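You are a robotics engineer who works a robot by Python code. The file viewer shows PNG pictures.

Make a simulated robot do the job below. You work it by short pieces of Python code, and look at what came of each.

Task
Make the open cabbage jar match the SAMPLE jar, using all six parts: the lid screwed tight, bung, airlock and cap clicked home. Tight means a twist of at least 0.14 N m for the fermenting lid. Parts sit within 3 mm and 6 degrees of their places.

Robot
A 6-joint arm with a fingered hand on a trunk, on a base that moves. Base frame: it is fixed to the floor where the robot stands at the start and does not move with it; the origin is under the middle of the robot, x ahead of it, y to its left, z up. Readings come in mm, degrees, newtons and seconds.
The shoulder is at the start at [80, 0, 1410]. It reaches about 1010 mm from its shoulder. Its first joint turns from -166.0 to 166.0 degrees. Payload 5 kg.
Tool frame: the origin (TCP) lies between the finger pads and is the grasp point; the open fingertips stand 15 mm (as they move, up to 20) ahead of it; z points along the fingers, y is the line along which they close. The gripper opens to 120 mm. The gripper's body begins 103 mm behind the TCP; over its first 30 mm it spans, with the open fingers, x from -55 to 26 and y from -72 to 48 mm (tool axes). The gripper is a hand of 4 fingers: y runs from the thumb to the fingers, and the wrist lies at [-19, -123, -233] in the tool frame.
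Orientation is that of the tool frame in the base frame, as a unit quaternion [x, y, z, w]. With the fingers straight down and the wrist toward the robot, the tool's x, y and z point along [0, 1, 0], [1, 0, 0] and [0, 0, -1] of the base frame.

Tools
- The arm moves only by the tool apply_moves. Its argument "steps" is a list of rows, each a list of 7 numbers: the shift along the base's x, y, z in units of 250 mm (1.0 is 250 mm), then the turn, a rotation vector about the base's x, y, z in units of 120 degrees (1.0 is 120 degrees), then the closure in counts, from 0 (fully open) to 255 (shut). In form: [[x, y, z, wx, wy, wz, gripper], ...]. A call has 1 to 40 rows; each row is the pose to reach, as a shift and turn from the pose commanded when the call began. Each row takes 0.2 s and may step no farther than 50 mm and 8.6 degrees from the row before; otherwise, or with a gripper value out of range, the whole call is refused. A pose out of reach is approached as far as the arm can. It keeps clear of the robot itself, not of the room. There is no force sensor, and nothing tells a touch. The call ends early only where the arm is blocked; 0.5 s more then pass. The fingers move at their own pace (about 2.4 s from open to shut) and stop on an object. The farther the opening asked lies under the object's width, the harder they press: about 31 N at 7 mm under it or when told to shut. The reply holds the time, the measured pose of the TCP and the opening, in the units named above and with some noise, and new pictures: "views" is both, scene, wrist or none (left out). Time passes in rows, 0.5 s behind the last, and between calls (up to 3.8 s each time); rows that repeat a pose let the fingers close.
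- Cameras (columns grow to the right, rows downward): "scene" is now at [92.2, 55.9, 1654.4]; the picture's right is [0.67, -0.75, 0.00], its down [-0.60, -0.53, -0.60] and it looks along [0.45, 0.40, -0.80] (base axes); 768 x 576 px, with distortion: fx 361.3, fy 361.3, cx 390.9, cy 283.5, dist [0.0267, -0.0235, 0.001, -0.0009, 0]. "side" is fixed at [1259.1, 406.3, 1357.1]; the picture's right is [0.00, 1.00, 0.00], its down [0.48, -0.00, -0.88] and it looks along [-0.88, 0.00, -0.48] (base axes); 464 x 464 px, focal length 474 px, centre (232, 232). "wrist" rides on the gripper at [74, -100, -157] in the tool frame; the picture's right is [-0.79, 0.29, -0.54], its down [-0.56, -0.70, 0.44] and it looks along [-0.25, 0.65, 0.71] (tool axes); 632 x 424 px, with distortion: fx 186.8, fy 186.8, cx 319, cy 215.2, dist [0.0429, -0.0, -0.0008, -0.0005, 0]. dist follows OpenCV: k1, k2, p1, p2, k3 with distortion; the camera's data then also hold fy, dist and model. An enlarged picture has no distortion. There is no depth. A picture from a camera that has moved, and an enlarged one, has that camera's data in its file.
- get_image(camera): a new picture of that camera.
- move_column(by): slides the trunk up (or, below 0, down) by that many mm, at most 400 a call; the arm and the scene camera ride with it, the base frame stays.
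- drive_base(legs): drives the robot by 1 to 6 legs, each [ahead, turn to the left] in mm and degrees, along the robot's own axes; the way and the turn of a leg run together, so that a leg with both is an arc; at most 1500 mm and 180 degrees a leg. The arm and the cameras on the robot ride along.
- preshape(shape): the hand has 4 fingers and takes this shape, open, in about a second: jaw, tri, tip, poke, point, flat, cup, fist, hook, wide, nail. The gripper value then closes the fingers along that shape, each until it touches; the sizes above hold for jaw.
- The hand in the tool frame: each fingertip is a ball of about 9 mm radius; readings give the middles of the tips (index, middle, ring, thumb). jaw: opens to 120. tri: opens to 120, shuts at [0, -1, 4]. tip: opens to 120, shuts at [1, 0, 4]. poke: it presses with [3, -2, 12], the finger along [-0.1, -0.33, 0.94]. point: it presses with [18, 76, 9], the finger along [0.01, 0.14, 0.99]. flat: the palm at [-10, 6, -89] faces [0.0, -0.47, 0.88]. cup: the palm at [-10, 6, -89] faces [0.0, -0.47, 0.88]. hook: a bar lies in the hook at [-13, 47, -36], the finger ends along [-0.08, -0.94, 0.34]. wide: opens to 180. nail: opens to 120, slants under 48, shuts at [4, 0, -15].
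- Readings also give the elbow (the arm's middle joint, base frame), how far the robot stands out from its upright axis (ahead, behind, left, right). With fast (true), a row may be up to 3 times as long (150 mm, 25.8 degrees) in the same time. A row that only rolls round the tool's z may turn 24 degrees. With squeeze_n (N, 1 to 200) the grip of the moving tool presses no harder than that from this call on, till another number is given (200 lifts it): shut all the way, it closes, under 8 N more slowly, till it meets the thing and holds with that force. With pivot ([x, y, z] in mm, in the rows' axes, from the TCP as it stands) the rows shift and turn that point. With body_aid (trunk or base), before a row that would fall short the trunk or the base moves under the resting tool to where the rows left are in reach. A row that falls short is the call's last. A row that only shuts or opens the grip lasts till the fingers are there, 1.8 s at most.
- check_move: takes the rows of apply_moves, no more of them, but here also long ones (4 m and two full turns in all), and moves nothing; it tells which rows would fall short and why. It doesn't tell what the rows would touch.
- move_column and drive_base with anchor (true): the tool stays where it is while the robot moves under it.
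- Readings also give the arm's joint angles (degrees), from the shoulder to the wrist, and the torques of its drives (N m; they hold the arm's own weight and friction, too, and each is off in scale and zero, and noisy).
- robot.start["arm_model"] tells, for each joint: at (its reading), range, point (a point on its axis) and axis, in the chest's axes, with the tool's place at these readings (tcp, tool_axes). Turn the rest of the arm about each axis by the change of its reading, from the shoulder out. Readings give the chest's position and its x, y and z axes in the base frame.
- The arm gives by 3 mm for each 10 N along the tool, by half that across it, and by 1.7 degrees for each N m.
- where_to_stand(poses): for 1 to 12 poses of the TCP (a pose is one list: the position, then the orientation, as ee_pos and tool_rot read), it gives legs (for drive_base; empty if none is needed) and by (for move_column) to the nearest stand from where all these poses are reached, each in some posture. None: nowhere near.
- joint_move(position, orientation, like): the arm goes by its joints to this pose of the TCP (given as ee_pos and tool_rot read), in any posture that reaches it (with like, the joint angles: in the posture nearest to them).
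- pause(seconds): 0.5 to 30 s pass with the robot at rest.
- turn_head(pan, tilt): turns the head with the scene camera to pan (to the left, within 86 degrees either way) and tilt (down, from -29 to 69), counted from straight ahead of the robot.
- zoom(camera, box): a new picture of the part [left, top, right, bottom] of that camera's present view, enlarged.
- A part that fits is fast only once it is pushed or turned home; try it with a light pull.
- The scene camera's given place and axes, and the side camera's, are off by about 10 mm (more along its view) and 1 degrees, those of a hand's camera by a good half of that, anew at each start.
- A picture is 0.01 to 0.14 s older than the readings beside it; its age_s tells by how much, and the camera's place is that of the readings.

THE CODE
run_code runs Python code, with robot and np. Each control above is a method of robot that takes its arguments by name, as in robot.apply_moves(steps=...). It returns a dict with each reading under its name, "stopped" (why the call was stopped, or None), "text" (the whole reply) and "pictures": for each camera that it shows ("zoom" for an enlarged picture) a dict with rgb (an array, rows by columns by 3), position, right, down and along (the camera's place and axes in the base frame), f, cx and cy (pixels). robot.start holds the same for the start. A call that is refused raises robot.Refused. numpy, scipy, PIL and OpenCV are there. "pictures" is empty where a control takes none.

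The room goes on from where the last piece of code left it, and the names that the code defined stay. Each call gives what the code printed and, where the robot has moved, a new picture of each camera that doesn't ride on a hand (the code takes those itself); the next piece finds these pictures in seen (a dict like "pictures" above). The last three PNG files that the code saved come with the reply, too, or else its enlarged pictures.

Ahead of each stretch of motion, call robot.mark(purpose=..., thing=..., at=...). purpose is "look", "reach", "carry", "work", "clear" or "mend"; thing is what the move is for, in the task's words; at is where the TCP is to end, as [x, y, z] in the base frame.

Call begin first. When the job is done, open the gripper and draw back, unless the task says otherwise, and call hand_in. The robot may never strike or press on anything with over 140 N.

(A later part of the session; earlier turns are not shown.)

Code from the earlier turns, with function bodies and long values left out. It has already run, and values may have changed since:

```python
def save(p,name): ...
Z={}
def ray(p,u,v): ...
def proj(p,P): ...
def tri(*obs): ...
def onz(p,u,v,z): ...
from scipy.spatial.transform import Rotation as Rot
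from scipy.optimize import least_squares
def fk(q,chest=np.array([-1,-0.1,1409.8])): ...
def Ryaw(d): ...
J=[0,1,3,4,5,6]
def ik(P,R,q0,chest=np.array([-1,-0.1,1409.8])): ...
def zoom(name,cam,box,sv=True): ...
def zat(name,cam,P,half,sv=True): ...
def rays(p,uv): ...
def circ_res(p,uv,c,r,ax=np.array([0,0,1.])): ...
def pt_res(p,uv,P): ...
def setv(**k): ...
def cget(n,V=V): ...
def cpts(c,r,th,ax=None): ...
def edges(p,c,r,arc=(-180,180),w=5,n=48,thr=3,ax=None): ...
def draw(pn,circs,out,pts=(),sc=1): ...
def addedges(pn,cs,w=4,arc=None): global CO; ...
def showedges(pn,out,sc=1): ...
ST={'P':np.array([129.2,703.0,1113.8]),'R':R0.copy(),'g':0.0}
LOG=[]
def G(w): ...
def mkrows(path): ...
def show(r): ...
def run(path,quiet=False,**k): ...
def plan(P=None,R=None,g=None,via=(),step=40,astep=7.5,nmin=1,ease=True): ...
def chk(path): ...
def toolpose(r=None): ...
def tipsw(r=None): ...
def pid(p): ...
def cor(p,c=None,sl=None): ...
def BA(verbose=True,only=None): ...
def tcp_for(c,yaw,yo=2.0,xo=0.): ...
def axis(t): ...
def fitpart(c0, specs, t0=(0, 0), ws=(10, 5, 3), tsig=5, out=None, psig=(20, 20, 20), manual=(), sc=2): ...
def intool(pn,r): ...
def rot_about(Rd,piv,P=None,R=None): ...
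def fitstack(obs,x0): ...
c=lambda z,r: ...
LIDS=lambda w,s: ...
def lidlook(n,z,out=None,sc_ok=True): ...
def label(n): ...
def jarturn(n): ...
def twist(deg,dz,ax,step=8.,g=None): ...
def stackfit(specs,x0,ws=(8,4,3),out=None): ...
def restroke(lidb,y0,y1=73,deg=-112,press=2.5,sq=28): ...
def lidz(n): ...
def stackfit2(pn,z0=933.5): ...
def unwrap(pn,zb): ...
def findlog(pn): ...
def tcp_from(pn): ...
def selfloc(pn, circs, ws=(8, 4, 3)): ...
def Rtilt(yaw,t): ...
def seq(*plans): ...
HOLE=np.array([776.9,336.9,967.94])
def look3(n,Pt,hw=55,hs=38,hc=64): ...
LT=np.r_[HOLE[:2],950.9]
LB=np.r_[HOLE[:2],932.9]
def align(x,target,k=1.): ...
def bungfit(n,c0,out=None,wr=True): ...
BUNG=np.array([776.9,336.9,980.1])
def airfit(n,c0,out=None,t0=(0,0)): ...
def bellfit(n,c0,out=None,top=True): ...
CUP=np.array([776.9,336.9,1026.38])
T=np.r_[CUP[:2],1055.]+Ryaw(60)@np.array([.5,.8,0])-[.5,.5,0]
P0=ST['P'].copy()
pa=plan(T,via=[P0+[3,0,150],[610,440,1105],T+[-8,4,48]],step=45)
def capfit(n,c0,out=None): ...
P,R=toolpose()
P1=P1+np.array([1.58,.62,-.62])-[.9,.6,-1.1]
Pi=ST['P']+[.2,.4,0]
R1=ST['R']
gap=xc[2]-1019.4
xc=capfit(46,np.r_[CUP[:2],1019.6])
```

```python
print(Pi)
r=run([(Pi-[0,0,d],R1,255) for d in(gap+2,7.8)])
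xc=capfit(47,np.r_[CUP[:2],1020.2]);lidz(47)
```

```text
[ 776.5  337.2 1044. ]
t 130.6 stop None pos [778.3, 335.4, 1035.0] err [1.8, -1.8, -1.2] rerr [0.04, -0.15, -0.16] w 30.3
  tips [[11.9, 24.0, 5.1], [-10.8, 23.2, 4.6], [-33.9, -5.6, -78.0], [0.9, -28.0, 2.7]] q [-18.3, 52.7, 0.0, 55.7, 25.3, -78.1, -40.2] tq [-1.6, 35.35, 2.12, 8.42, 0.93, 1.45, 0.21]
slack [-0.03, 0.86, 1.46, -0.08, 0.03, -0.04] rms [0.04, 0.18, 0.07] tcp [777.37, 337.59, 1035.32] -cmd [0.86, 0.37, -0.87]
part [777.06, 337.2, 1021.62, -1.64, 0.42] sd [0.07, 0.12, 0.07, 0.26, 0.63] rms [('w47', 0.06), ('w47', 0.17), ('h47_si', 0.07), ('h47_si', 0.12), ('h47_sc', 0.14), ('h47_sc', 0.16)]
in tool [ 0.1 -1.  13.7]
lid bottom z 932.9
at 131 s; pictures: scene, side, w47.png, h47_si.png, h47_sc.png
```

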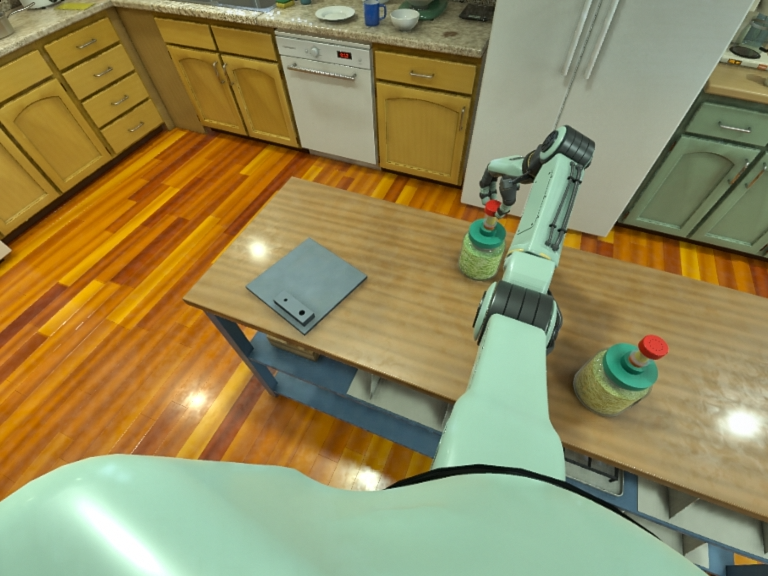

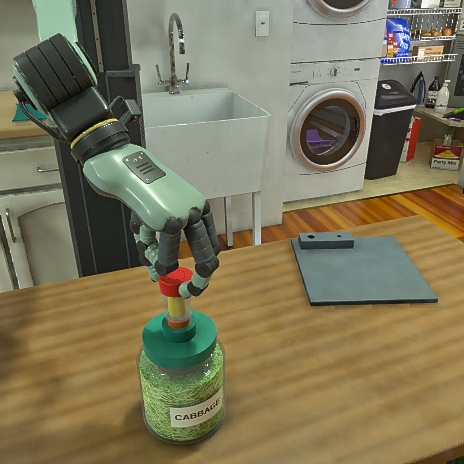

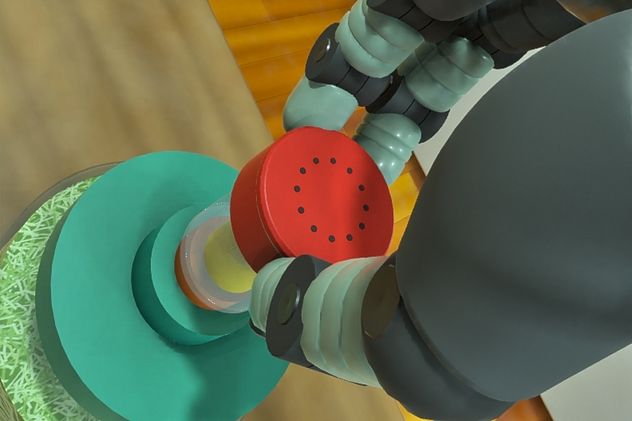

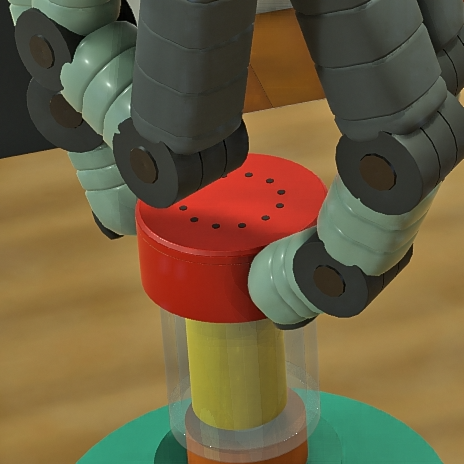

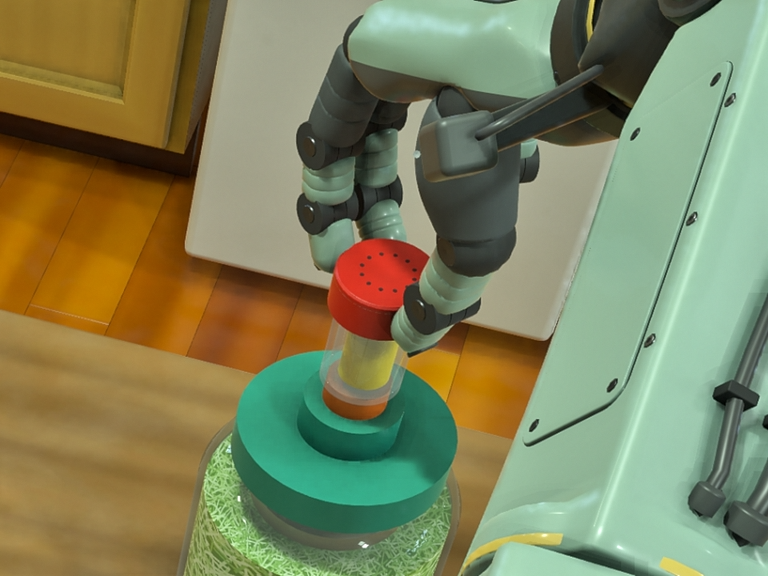

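```python
robot.mark(purpose='work',thing='red cap',at=(Pi-[0,0,gap]).tolist())
Pi=Pi+[-.2,-.2,0]
r=run([(Pi-[0,0,d],R1,255) for d in(gap+1,gap+5,gap+8.5,gap+11)],squeeze_n=200)
xc=capfit(48,np.r_[CUP[:2],1019.6])
```

```text
t 131.5 stop None pos [776.5, 337.1, 1031.5] err [0.2, 0.1, 8.6] rerr [0.33, -0.35, -0.02] w 30.7
  tips [[11.0, 24.1, 4.5], [-12.4, 23.3, 5.0], [-33.9, -5.6, -78.0], [2.0, -26.5, 2.8]] q [-18.2, 52.4, 0.0, 55.1, 25.5, -77.1, -40.6] tq [-2.78, 24.16, 2.26, 3.24, -0.17, 0.56, 0.01]
slack [-0.2, 0.52, 0.77, -0.05, -0.0, -0.02] rms [0.04, 0.17, 0.09] tcp [777.15, 336.93, 1032.24] -cmd [0.84, -0.09, 9.38]
part [776.81, 336.77, 1019.49, -0.74, 1.15] sd [0.07, 0.11, 0.07, 0.26, 0.62] rms [('w48', 0.06), ('w48', 0.1), ('h48_si', 0.07), ('h48_si', 0.21), ('h48_sc', 0.13), ('h48_sc', 0.13)]
in tool [ 0.3 -0.9 12.7]
at 132 s; pictures: scene, side, w48.png, h48_si.png, h48_sc.png
```

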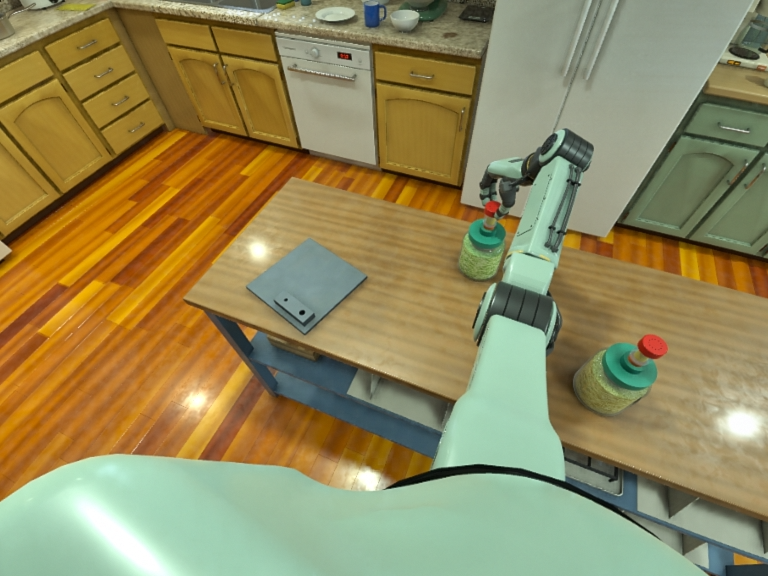

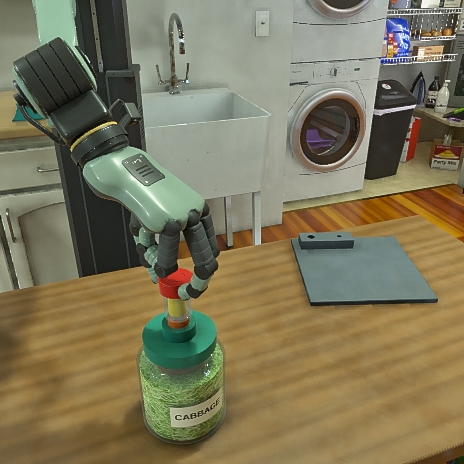

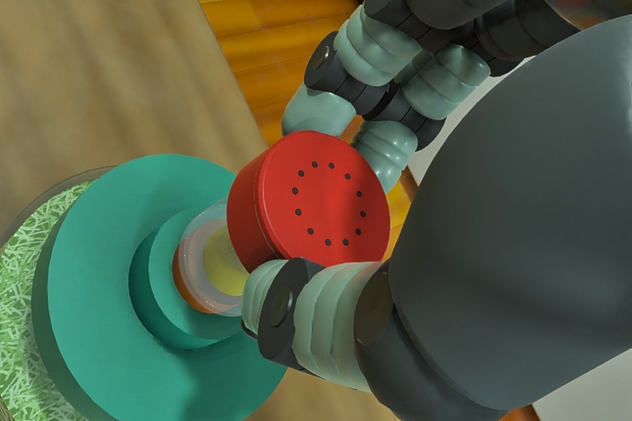

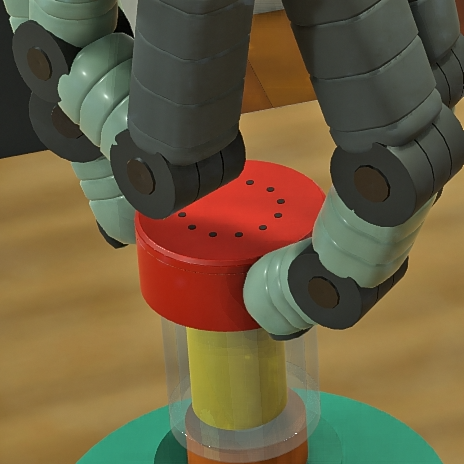

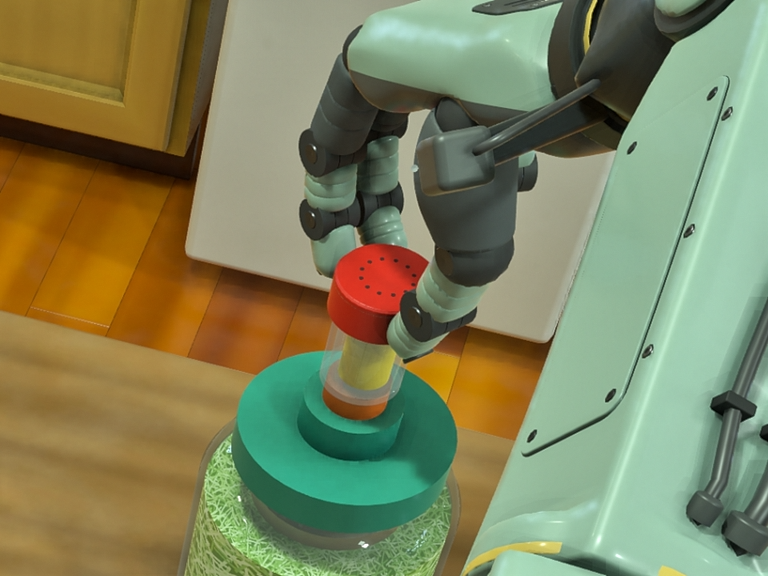

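```python
r=run([(Pi-[0,0,d],R1,255) for d in(gap+4,8.2)])
xc=capfit(49,np.r_[CUP[:2],1019.6]);lidz(49)
```

```text
t 132.4 stop None pos [776.1, 337.1, 1034.3] err [-0.2, 0.1, -1.5] rerr [-0.02, 0.1, -0.13] w 30.2
  tips [[11.0, 24.1, 4.5], [-12.4, 23.3, 5.0], [-33.9, -5.6, -78.0], [0.7, -27.3, 3.2]] q [-18.3, 52.5, 0.0, 55.9, 25.2, -78.2, -40.1] tq [-1.72, 35.95, 2.31, 8.63, 0.93, 1.72, 0.1]
slack [0.5, -0.69, 1.27, 0.08, 0.06, -0.03] rms [0.05, 0.2, 0.1] tcp [775.8, 337.83, 1034.12] -cmd [-0.51, 0.81, -1.68]
part [775.44, 337.56, 1020.84, -0.96, 1.08] sd [0.07, 0.12, 0.07, 0.26, 0.65] rms [('w49', 0.04), ('w49', 0.25), ('h49_si', 0.13), ('h49_si', 0.07), ('h49_sc', 0.15), ('h49_sc', 0.21)]
in tool [ 0.2 -0.9 13.3]
lid bottom z 932.9
at 132 s; pictures: scene, side, w49.png, h49_si.png, h49_sc.png
```

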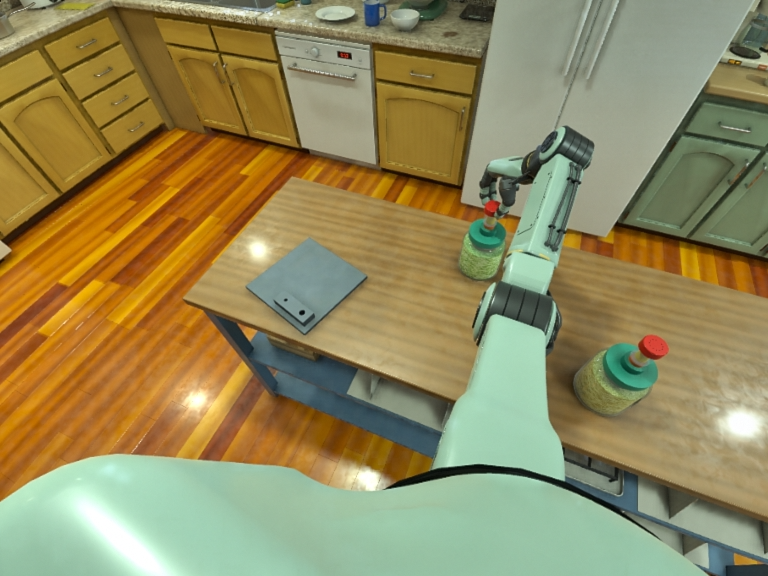

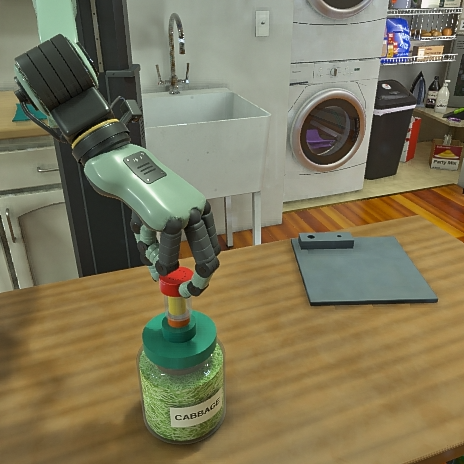

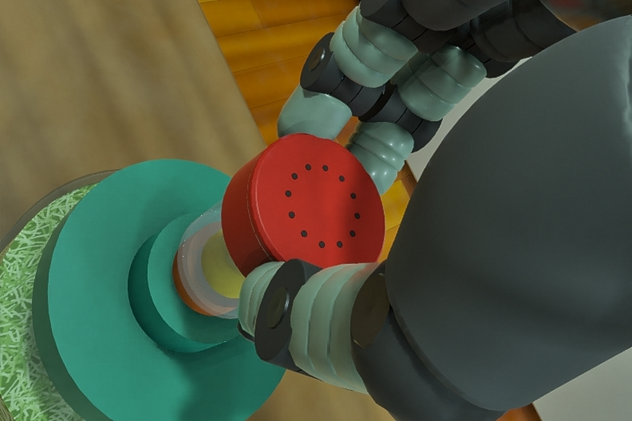

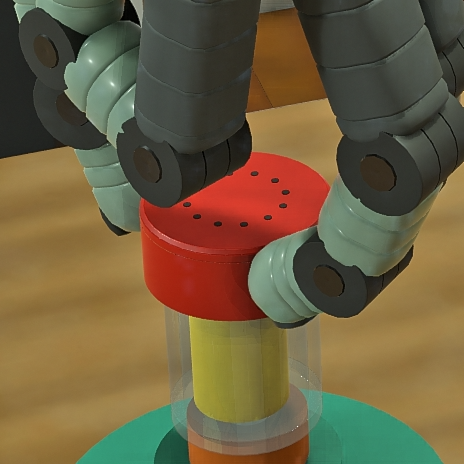

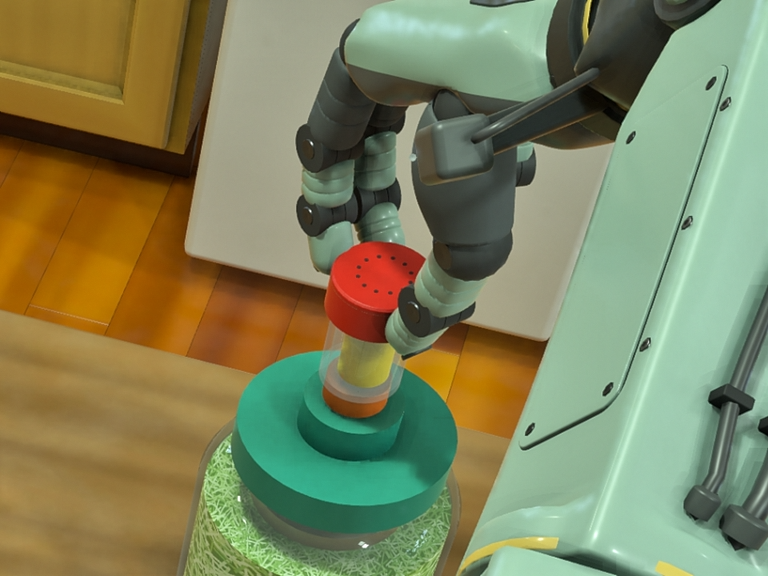

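```python
zat('k49_si','side',BUNG+[0,0,5],38);zat('k49_w','wrist',BUNG+[0,0,5],53)
print('bung');fitpart(np.r_[BUNG[:2],968.1],[('k49_si',0,14.02,(-70,70)),('k49_w',0,14.02,(-60,40)),('h49_sc',0,14.02,(-70,70))],ws=(6,3),tsig=.2)
for n in(45,46,47,48,49):
    print(n,'airlock');fitpart(np.r_[BUNG[:2],981],[(f'h{n}_si',0,17.6,(-70,70)),(f'w{n}',0,17.6,(-60,40)),(f'h{n}_sc',0,17.6,(-70,70))],ws=(6,3),tsig=.2)
    print(n,'bell');fitpart(np.r_[776.6,335.8,984.8],[(f'h{n}_si',0,10.87,(-70,70)),(f'w{n}',0,10.87,(-60,40)),(f'h{n}_sc',0,10.87,(-70,70))],ws=(8,3),tsig=.2)
```

```text
bung
part [776.78, 337.32, 969.69, -0.07, 0.02] sd [0.09, 0.11, 0.09, 0.23, 0.2] rms [('k49_si', 0.07), ('k49_w', 0.14), ('h49_sc', 0.45)]
45 airlock
part [776.96, 336.95, 980.62, 0.02, 0.02] sd [0.09, 0.1, 0.09, 0.2, 0.2] rms [('h45_si', 0.05), ('w45', 0.21), ('h45_sc', 0.07)]
45 bell
part [776.63, 335.81, 984.32, 0.01, 0.01] sd [0.08, 0.1, 0.08, 0.2, 0.2] rms [('h45_si', 0.04), ('w45', 0.08), ('h45_sc', 0.07)]
46 airlock
part [777.02, 336.95, 980.58, 0.02, 0.02] sd [0.09, 0.1, 0.09, 0.2, 0.2] rms [('h46_si', 0.06), ('w46', 0.11), ('h46_sc', 0.06)]
46 bell
part [776.67, 335.81, 984.27, 0.02, 0.01] sd [0.08, 0.1, 0.08, 0.2, 0.2] rms [('h46_si', 0.05), ('w46', 0.07), ('h46_sc', 0.09)]
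47 airlock
part [776.98, 336.95, 980.65, 0.03, 0.02] sd [0.09, 0.11, 0.09, 0.2, 0.2] rms [('h47_si', 0.05), ('w47', 0.16), ('h47_sc', 0.06)]
47 bell
part [776.62, 335.83, 984.35, 0.02, 0.01] sd [0.08, 0.1, 0.08, 0.2, 0.2] rms [('h47_si', 0.04), ('w47', 0.06), ('h47_sc', 0.07)]
48 airlock
part [776.93, 336.99, 980.57, -0.01, 0.02] sd [0.09, 0.1, 0.09, 0.2, 0.2] rms [('h48_si', 0.06), ('w48', 0.21), ('h48_sc', 0.05)]
48 bell
part [776.6, 335.86, 984.25, 0.0, 0.0] sd [0.08, 0.1, 0.08, 0.2, 0.2] rms [('h48_si', 0.03), ('w48', 0.04), ('h48_sc', 0.03)]
49 airlock
part [776.36, 337.45, 982.19, -0.06, 0.03] sd [0.1, 0.11, 0.09, 0.22, 0.21] rms [('h49_si', 0.09), ('w49', 0.22), ('h49_sc', 0.11)]
49 bell
part [776.01, 336.31, 985.86, -0.01, 0.01] sd [0.08, 0.11, 0.08, 0.2, 0.2] rms [('h49_si', 0.08), ('w49', 0.07), ('h49_sc', 0.07)]
at 132 s; pictures: k49_si.png, k49_w.png
```

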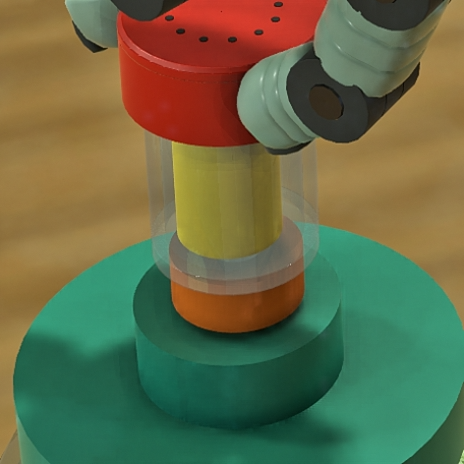

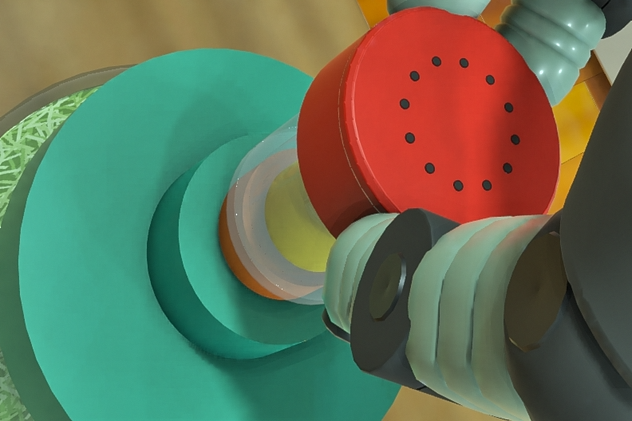

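```python
robot.mark(purpose='mend',thing='bung',at=[777.2,336.7,1033.])
R2=Rot.from_rotvec(np.radians([.15,1.0,0])).as_matrix()@ST['R']
P2=np.array([777.25,336.6,ST['P'][2]])
zn=1033.9
r=run([(P2,R2,255)]+[(np.r_[P2[:2],zn-d],R2,255) for d in(1.5,5,8.5)])
def stackcheck(n):
    zat(f'k{n}_si','side',BUNG+[0,0,15],42);zat(f'k{n}_sc','scene',BUNG+[0,0,15],64,sv=False)
    a,b=f'k{n}_si',f'k{n}_sc'
    for nm,c,r_ in(('lid',np.r_[BUNG[:2],950.9],48.5),('bung',np.r_[BUNG[:2],968.3],14.02),('airlock',np.r_[BUNG[:2],980.8],17.6),('bell',[776.6,335.9,984.5],10.87),('cap',np.r_[BUNG[:2],1019.7],21.4)):
        print(nm,end=' ');arc=(-70,70) if nm!='cap' else (-80,10)
        fitpart(c,[(a,0,r_,arc),(b,0,r_,arc)],ws=(7,3),tsig=.05)
xc=capfit(50,np.r_[CUP[:2],1019.6]);stackcheck(50)
```

```text
t 133.5 stop None pos [777.6, 338.2, 1032.3] err [0.4, 1.6, 6.9] rerr [0.26, -0.19, -0.14] w 29.9
  tips [[11.0, 24.1, 4.5], [-11.5, 22.7, 4.1], [-33.9, -5.6, -78.0], [0.7, -27.3, 3.2]] q [-18.1, 53.4, 0.0, 53.4, 25.9, -77.4, -40.5] tq [-1.52, 28.22, 2.31, 4.52, -0.1, 0.78, -0.03]
slack [-0.18, 0.06, 0.78, -0.01, -0.0, -0.02] rms [0.04, 0.08, 0.16] tcp [777.68, 337.48, 1032.04] -cmd [0.43, 0.88, 6.64]
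part [777.3, 337.12, 1019.29, 0.14, 1.03] sd [0.07, 0.11, 0.07, 0.27, 0.64] rms [('w50', 0.03), ('w50', 0.15), ('h50_si', 0.08), ('h50_si', 0.22), ('h50_sc', 0.15), ('h50_sc', 0.12)]
in tool [-0.  -1.  12.7]
lid part [777.03, 337.0, 950.94, 0.0, 0.0] sd [0.16, 0.11, 0.15, 0.05, 0.05] rms [('k50_si', 0.02), ('k50_sc', 0.03)]
bung part [777.44, 337.33, 968.08, 0.0, 0.0] sd [0.1, 0.11, 0.09, 0.05, 0.05] rms [('k50_si', 0.02), ('k50_sc', 0.02)]
airlock part [777.4, 337.44, 980.4, 0.0, 0.0] sd [0.1, 0.12, 0.09, 0.05, 0.05] rms [('k50_si', 0.05), ('k50_sc', 0.05)]
bell part [777.08, 336.25, 984.09, -0.0, 0.0] sd [0.1, 0.11, 0.09, 0.05, 0.05] rms [('k50_si', 0.04), ('k50_sc', 0.03)]
cap part [777.39, 337.53, 1019.34, 0.0, -0.0] sd [0.11, 0.16, 0.09, 0.05, 0.05] rms [('k50_si', 0.04), ('k50_sc', 0.05)]
at 134 s; pictures: scene, side, h50_si.png, h50_sc.png, k50_si.png
```

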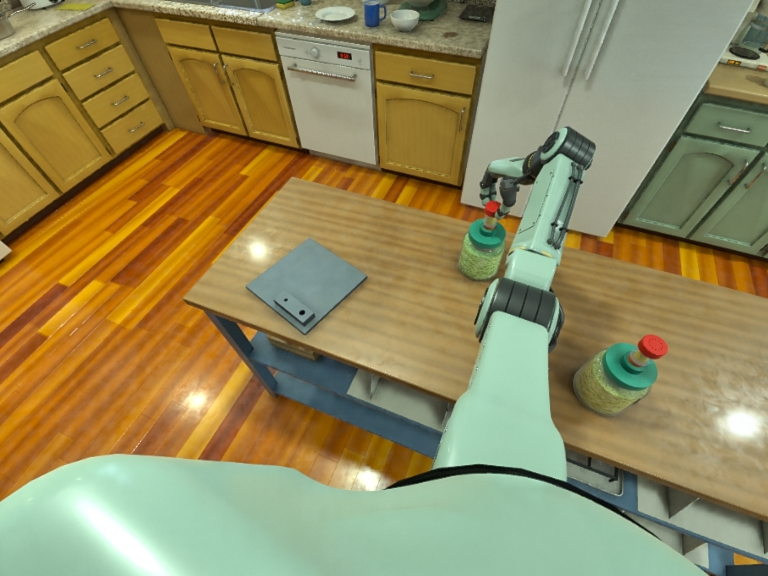

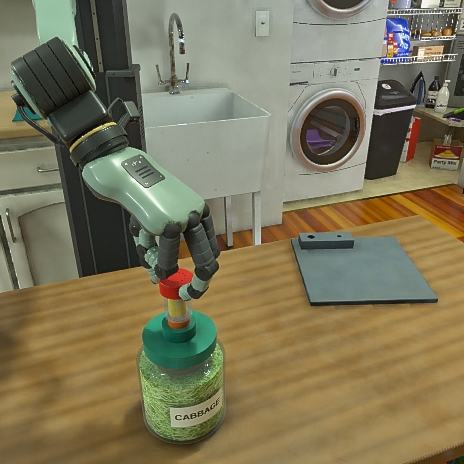

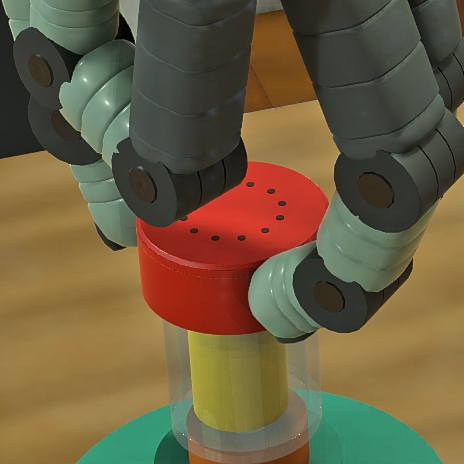

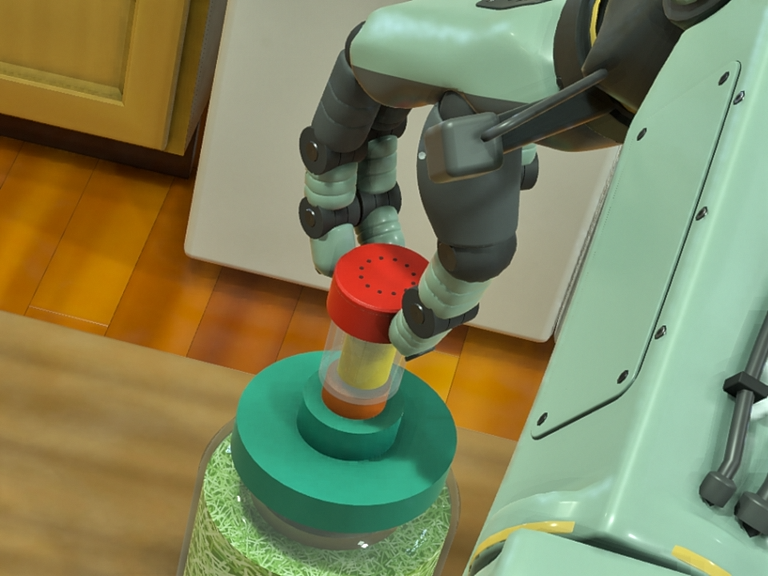

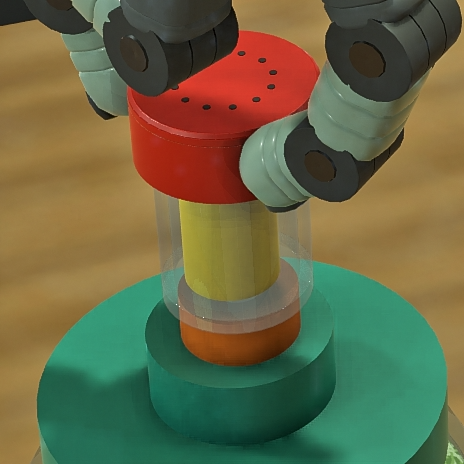

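```python
def cmp(a,b,items):
    out=[]
    for nm,c,r_,arc in items:
        x=np.array(c,float);pa_,pb_=cor(Z[a]),cor(Z[b])
        for w in(7,3):
            E=[(p,edges(p,x,r_,arc=arc,w=w,n=40)) for p in(pa_,pb_)]
            x=least_squares(lambda x:np.concatenate([circ_res(p,e,x,r_) for p,e in E if len(e)]),x,loss='soft_l1',f_scale=.08).x
        out.append((nm,np.round(x,2).tolist()))
    print(a,out)
IT=[('boss',np.r_[BUNG[:2],967.9],22,(-70,70)),('bung',np.r_[BUNG[:2],968.3],14.02,(-70,70)),('air',np.r_[BUNG[:2],980.8],17.6,(-70,70))]
cmp('j30_si','j30_sc',IT[:2])
for a,b in[('h32_si','h32_sc'),('h33_si','h33_sc')]: cmp(a,b,IT[1:2])
for a,b in[('h34_si','h34_sc'),('h35_si','h35_sc'),('j36_si','j36_sc'),('h40_si','h40_sc'),('h41_si','h41_sc'),('k49_si','h49_sc'),('k50_si','k50_sc')]: cmp(a,b,IT)
for n in(45,46,47,48,50): cmp(f'h{n}_si',f'h{n}_sc',IT[2:])
def jac(q):
    P,R,pts=fk(q);Jm=[]
    for i in J:
        q2=np.array(q,float);q2[i]+=.01;P2_,R2_,_=fk(q2);Jm.append(np.r_[(P2_-P)/1000,Rot.from_matrix(R2_@R.T).as_rotvec()]/np.radians(.01))
    return np.array(Jm)
print(np.round(jac(ST['r']['joint angles']),2).tolist())
for P_,R_,rr in LOG[-8:]: print(np.round(np.array(rr['ee_pos'])-P_,1).tolist(),rr['joint torques'])
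```

```text
j30_si [('boss', [776.9, 336.93, 967.89]), ('bung', [776.94, 336.88, 968.14])]
h32_si [('bung', [777.04, 336.87, 968.26])]
h33_si [('bung', [777.06, 336.92, 968.25])]
h34_si [('boss', [776.99, 336.97, 967.95]), ('bung', [777.05, 336.94, 968.19]), ('air', [777.05, 337.03, 980.54])]
h35_si [('boss', [776.96, 336.94, 967.97]), ('bung', [777.01, 336.92, 968.2]), ('air', [776.96, 337.0, 980.58])]
j36_si [('boss', [776.88, 336.9, 967.88]), ('bung', [776.95, 336.84, 968.15]), ('air', [778.76, 337.25, 982.07])]
h40_si [('boss', [776.98, 336.95, 967.99]), ('bung', [777.04, 336.9, 968.26]), ('air', [777.01, 336.95, 980.63])]
h41_si [('boss', [776.96, 336.93, 967.96]), ('bung', [777.0, 336.87, 968.24]), ('air', [776.98, 336.92, 980.61])]
k49_si [('boss', [776.98, 336.99, 967.98]), ('bung', [776.72, 337.41, 969.69]), ('air', [776.28, 337.59, 982.14])]
k50_si [('boss', [777.03, 337.01, 968.0]), ('bung', [777.43, 337.34, 968.08]), ('air', [777.4, 337.44, 980.4])]
h45_si [('air', [777.0, 337.0, 980.63])]
h46_si [('air', [777.09, 336.97, 980.6])]
h47_si [('air', [777.03, 336.99, 980.66])]
h48_si [('air', [776.92, 337.04, 980.58])]
h50_si [('air', [777.39, 337.45, 980.41])]
[[0.34, -0.7, -0.0, 0.0, 0.0, -1.0], [0.36, 0.12, 0.77, 0.31, -0.95, -0.0], [0.16, 0.05, 0.42, 0.31, -0.95, -0.0], [-0.1, 0.22, 0.1, 0.91, 0.3, 0.29], [0.24, 0.07, 0.09, 0.4, -0.82, -0.42], [-0.03, 0.03, 0.01, 0.31, 0.55, -0.78]]
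[0.9, 1.3, -1.4] [-1.21, 26.04, 2.26, 8.69, -0.26, 1.76, 0.17]
[1.9, 0.7, 0.8] [-1.37, 36.11, 2.24, 8.36, 0.64, 1.44, 0.16]
[-0.2, -0.5, -0.2] [-1.11, 36.29, 2.26, 8.55, 0.9, 1.58, 0.16]
[0.3, -0.6, 6.9] [-1.35, 28.11, 1.9, 4.43, -0.08, 0.85, 0.0]
[1.8, -1.8, -1.2] [-1.6, 35.35, 2.12, 8.42, 0.93, 1.45, 0.21]
[0.2, 0.1, 8.6] [-2.78, 24.16, 2.26, 3.24, -0.17, 0.56, 0.01]
[-0.2, 0.1, -1.5] [-1.72, 35.95, 2.31, 8.63, 0.93, 1.72, 0.1]
[0.4, 1.6, 6.9] [-1.52, 28.22, 2.31, 4.52, -0.1, 0.78, -0.03]
at 134 s; pictures: none, as the robot has not moved
```

```python
robot.mark(purpose='mend',thing='bung',at=[777.2,336.7,1034.5])
r=run([(np.r_[P2[:2],z],R2,255) for z in(1029,1032,1033.6,1034.6)])
xc=capfit(51,np.r_[CUP[:2],1019.6]);zat('k51_si','side',BUNG+[0,0,15],42);zat('k51_sc','scene',BUNG+[0,0,15],64,sv=False);cmp('k51_si','k51_sc',IT)
```

```text
t 134.5 stop None pos [776.9, 336.3, 1033.8] err [-0.4, -0.3, -0.8] rerr [0.1, 0.1, -0.11] w 29.5
  tips [[11.0, 24.1, 4.5], [-11.2, 24.0, 4.5], [-33.9, -5.6, -78.0], [0.0, -27.0, 3.0]] q [-18.1, 53.3, 0.0, 54.1, 25.8, -78.2, -40.2] tq [-1.26, 36.85, 2.16, 8.29, 0.66, 1.41, 0.15]
slack [0.46, 0.28, -0.07, -0.05, 0.06, -0.02] rms [0.03, 0.07, 0.08] tcp [777.24, 337.36, 1032.76] -cmd [-0.01, 0.76, -1.84]
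part [776.99, 336.66, 1019.73, -0.01, 1.23] sd [0.07, 0.12, 0.07, 0.28, 0.66] rms [('w51', 0.06), ('w51', 0.24), ('h51_si', 0.09), ('h51_si', 0.19), ('h51_sc', 0.16), ('h51_sc', 0.2)]
in tool [-0.3 -1.1 13. ]
k51_si [('boss', [776.96, 336.95, 967.96]), ('bung', [777.39, 336.85, 968.42]), ('air', [777.28, 336.94, 980.8])]
at 135 s; pictures: scene, side, h51_si.png, h51_sc.png, k51_si.png
```

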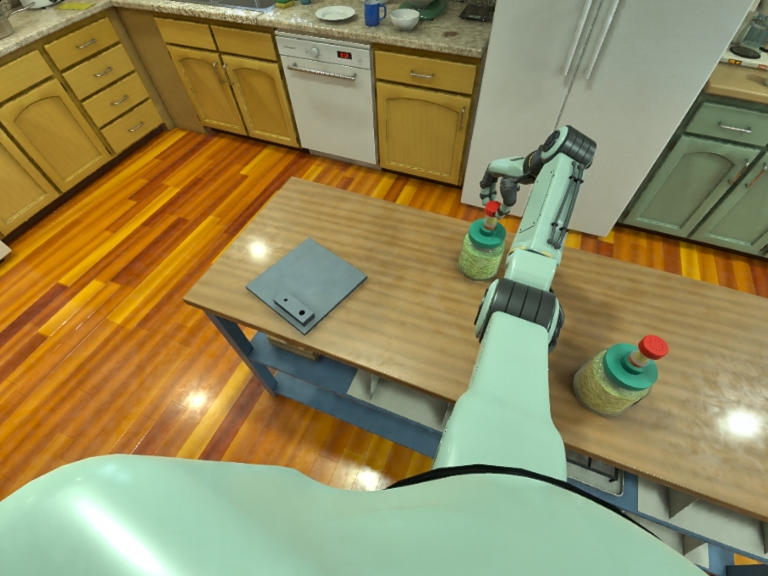

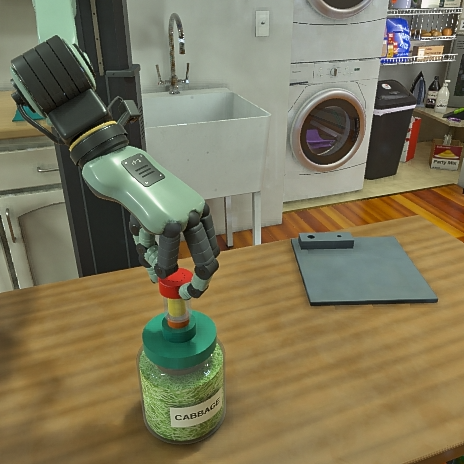

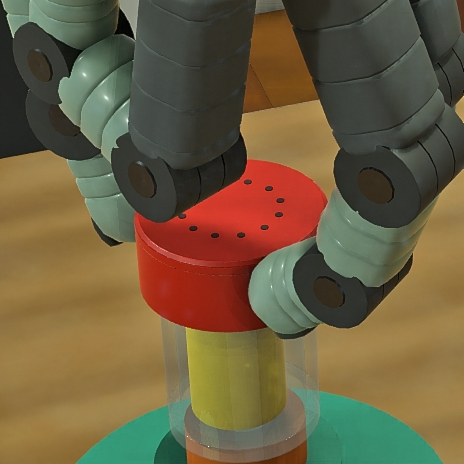

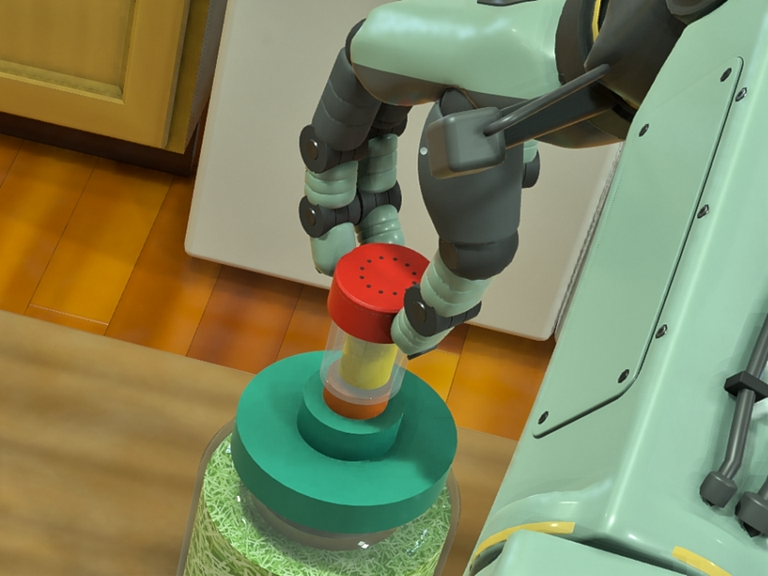

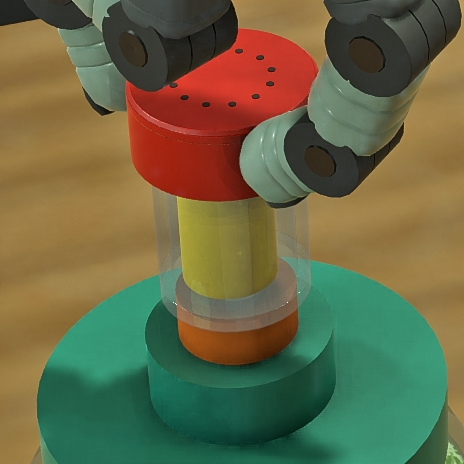

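```python
robot.mark(purpose='mend',thing='bung',at=[777.2,336.7,1046.])
r=run([(np.r_[P2[:2]+[-.2,0],z],R2,255) for z in(1037.5,1042,1046)])
def stackpose(n,dz):
    a,b=f'k{n}_si',f'k{n}_sc';zat(a,'side',BUNG+[0,0,12+dz],48);zat(b,'scene',BUNG+[0,0,15],64);zat(f'w{n}','wrist',BUNG+[0,0,25],85,sv=False)
    P,R=selfloc(f'w{n}',[(HOLE,22,(-90,40)),(LT,48.5,(-120,40)),(LB,48.5,(-50,10))]);w=f'w{n}'
    sp=[(a,0,14.02,(-70,70)),(b,0,14.02,(-70,70)),(a,12.38,17.6,(-70,70)),(b,12.38,17.6,(-70,70)),(w,12.38,17.6,(-60,40)),(a,51.3,21.4,(-80,15)),(b,51.3,21.4,(-80,0)),(w,51.3,21.4,(-65,0)),(w,68.8,21.4,(-200,-100)),(b,68.8,21.4,(-200,-95))]
    x=fitpart(np.r_[HOLE[:2],968.2+dz],sp,ws=(8,5,3));return x
xs=stackpose(52,11.8)
```

```text
t 135.4 stop None pos [778.0, 337.2, 1046.0] err [1.0, 0.6, 0.0] rerr [0.07, -0.02, -0.11] w 29.5
  tips [[11.0, 24.1, 4.5], [-10.8, 24.1, 5.1], [-33.9, -5.6, -78.0], [0.0, -27.0, 3.0]] q [-18.1, 54.0, 0.0, 54.7, 25.7, -79.4, -39.6] tq [-1.31, 36.19, 2.18, 8.12, 0.8, 1.44, 0.17]
slack [0.39, 0.19, 0.33, -0.04, 0.04, -0.02] rms [0.03, 0.17, 0.07] tcp [777.98, 337.98, 1045.87] -cmd [0.93, 1.38, -0.13]
part [778.52, 337.38, 981.09, -0.53, 0.23] sd [0.09, 0.12, 0.05, 0.12, 0.16] rms [('k52_si', 0.12), ('k52_sc', 0.32), ('k52_si', 0.17), ('k52_sc', 0.17), ('w52', 0.26), ('k52_si', 0.09), ('k52_sc', 0.22), ('w52', 0.08), ('w52', 0.22), ('k52_sc', 0.2)]
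at 135 s; pictures: scene, side, k52_si.png, k52_sc.png
```

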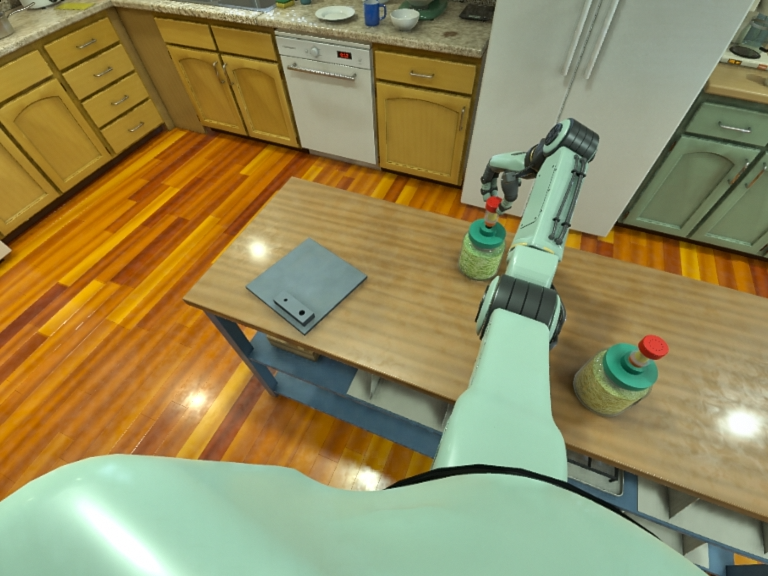

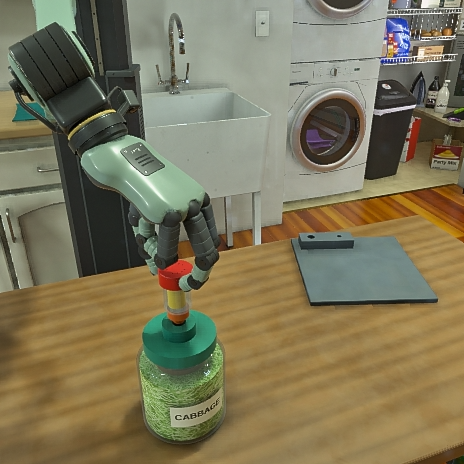

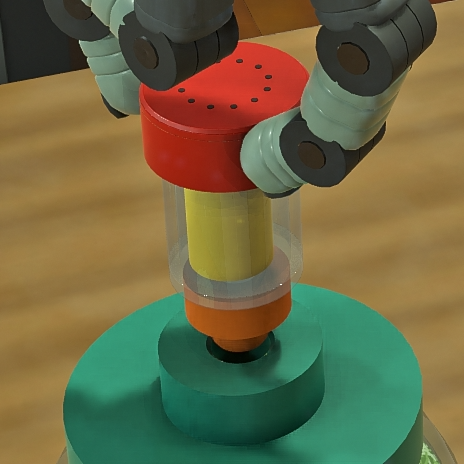

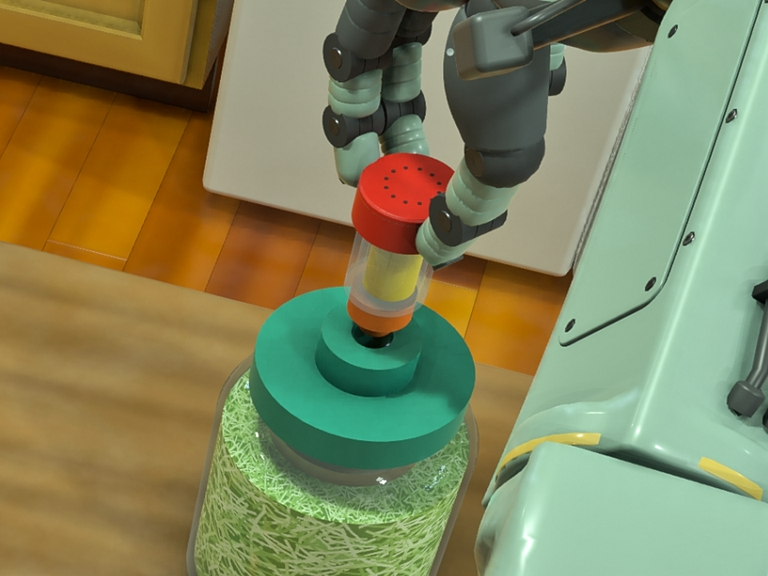

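```python
HOLE2=np.array([776.97,336.93,967.96])
P1,R3=align(xs,HOLE2+[0,0,11.5],1.);P1=P1+np.array([.93,1.38,-.13])-[.6,.85,-.9]
robot.mark(purpose='mend',thing='bung',at=(P1-[0,0,11.3]).tolist())
r=run([(P1,R3,255),(P1-[0,0,3],R3,255),(P1-[0,0,6.5],R3,255)])
xs=stackpose(53,4.8)
```

```text
t 136.4 stop None pos [776.9, 335.3, 1037.9] err [0.5, -1.1, -0.8] rerr [0.15, -0.28, 0.0] w 29.5
  tips [[11.0, 24.1, 4.5], [-10.8, 24.1, 5.1], [-33.9, -5.6, -78.0], [0.0, -27.0, 3.0]] q [-17.9, 53.6, 0.0, 54.1, 26.3, -78.6, -40.0] tq [-1.6, 36.71, 2.04, 8.36, 0.84, 1.42, 0.14]
slack [-0.05, -0.05, 0.27, 0.01, -0.0, -0.0] rms [0.03, 0.15, 0.15] tcp [777.15, 336.96, 1037.15] -cmd [0.71, 0.54, -1.5]
part [777.14, 336.81, 972.33, -0.12, -0.19] sd [0.1, 0.11, 0.05, 0.12, 0.16] rms [('k53_si', 0.05), ('k53_sc', 0.12), ('k53_si', 0.13), ('k53_sc', 0.05), ('w53', 0.28), ('k53_si', 0.16), ('k53_sc', 0.11), ('w53', 0.15), ('w53', 0.21), ('k53_sc', 0.27)]
at 136 s; pictures: scene, side, k53_si.png, k53_sc.png
```

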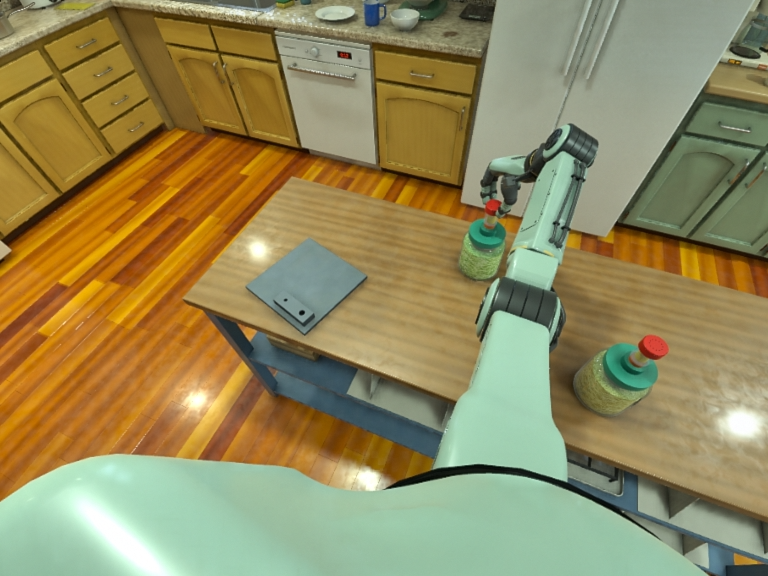

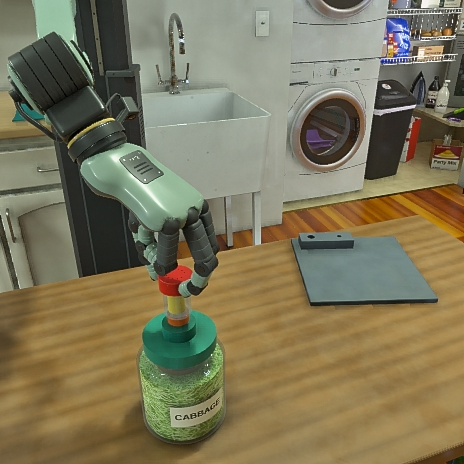

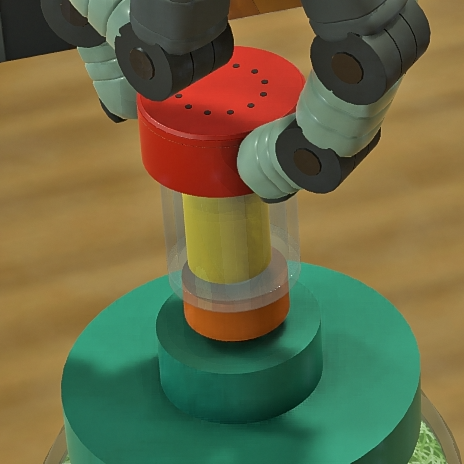

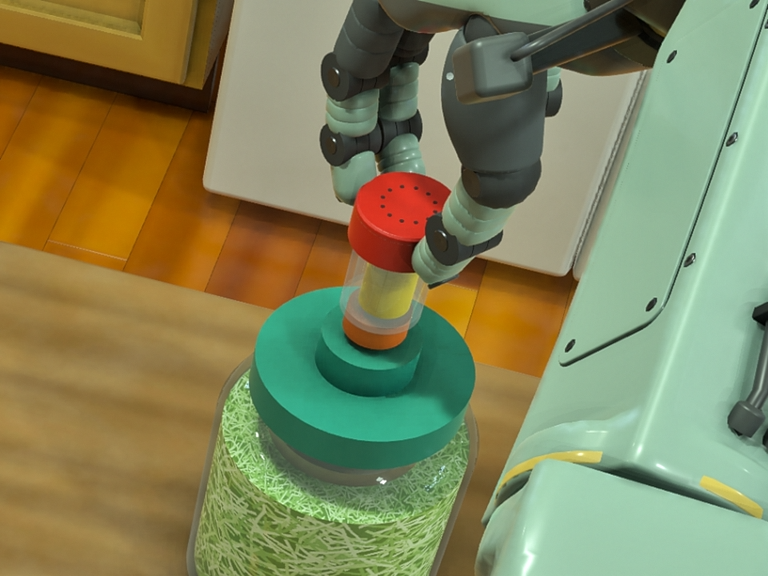

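```python
Pi=ST['P']+[-.1,.05,0];gap=xs[2]-968.2
r=run([(Pi-[0,0,d],R3,255) for d in(2,gap,gap+2,gap+4,gap+6,gap+8)])
xs=stackpose(54,0);cmp('k54_si','k54_sc',IT)
```

```text
t 137.8 stop None pos [778.3, 336.8, 1032.0] err [2.0, 0.3, 5.5] rerr [0.18, -0.16, -0.25] w 29.5
  tips [[11.0, 24.1, 4.5], [-11.6, 23.6, 3.9], [-33.9, -5.6, -78.0], [0.0, -27.0, 3.0]] q [-17.9, 53.5, 0.0, 53.2, 26.2, -77.8, -40.4] tq [-1.33, 27.56, 2.12, 4.69, -0.2, 0.31, 0.03]
slack [-0.08, -0.52, 0.12, 0.05, -0.05, 0.02] rms [0.03, 0.06, 0.08] tcp [777.18, 336.99, 1031.86] -cmd [0.84, 0.52, 5.33]
part [777.36, 336.9, 967.99, -0.25, -0.31] sd [0.09, 0.11, 0.05, 0.11, 0.16] rms [('k54_si', 0.05), ('k54_sc', 0.1), ('k54_si', 0.08), ('k54_sc', 0.11), ('w54', 0.17), ('k54_si', 0.11), ('k54_sc', 0.19), ('w54', 0.06), ('w54', 0.28), ('k54_sc', 0.13)]
k54_si [('boss', [776.96, 336.95, 968.0]), ('bung', [777.38, 336.79, 968.1]), ('air', [777.29, 336.88, 980.41])]
at 138 s; pictures: scene, side, k54_si.png, k54_sc.png
```

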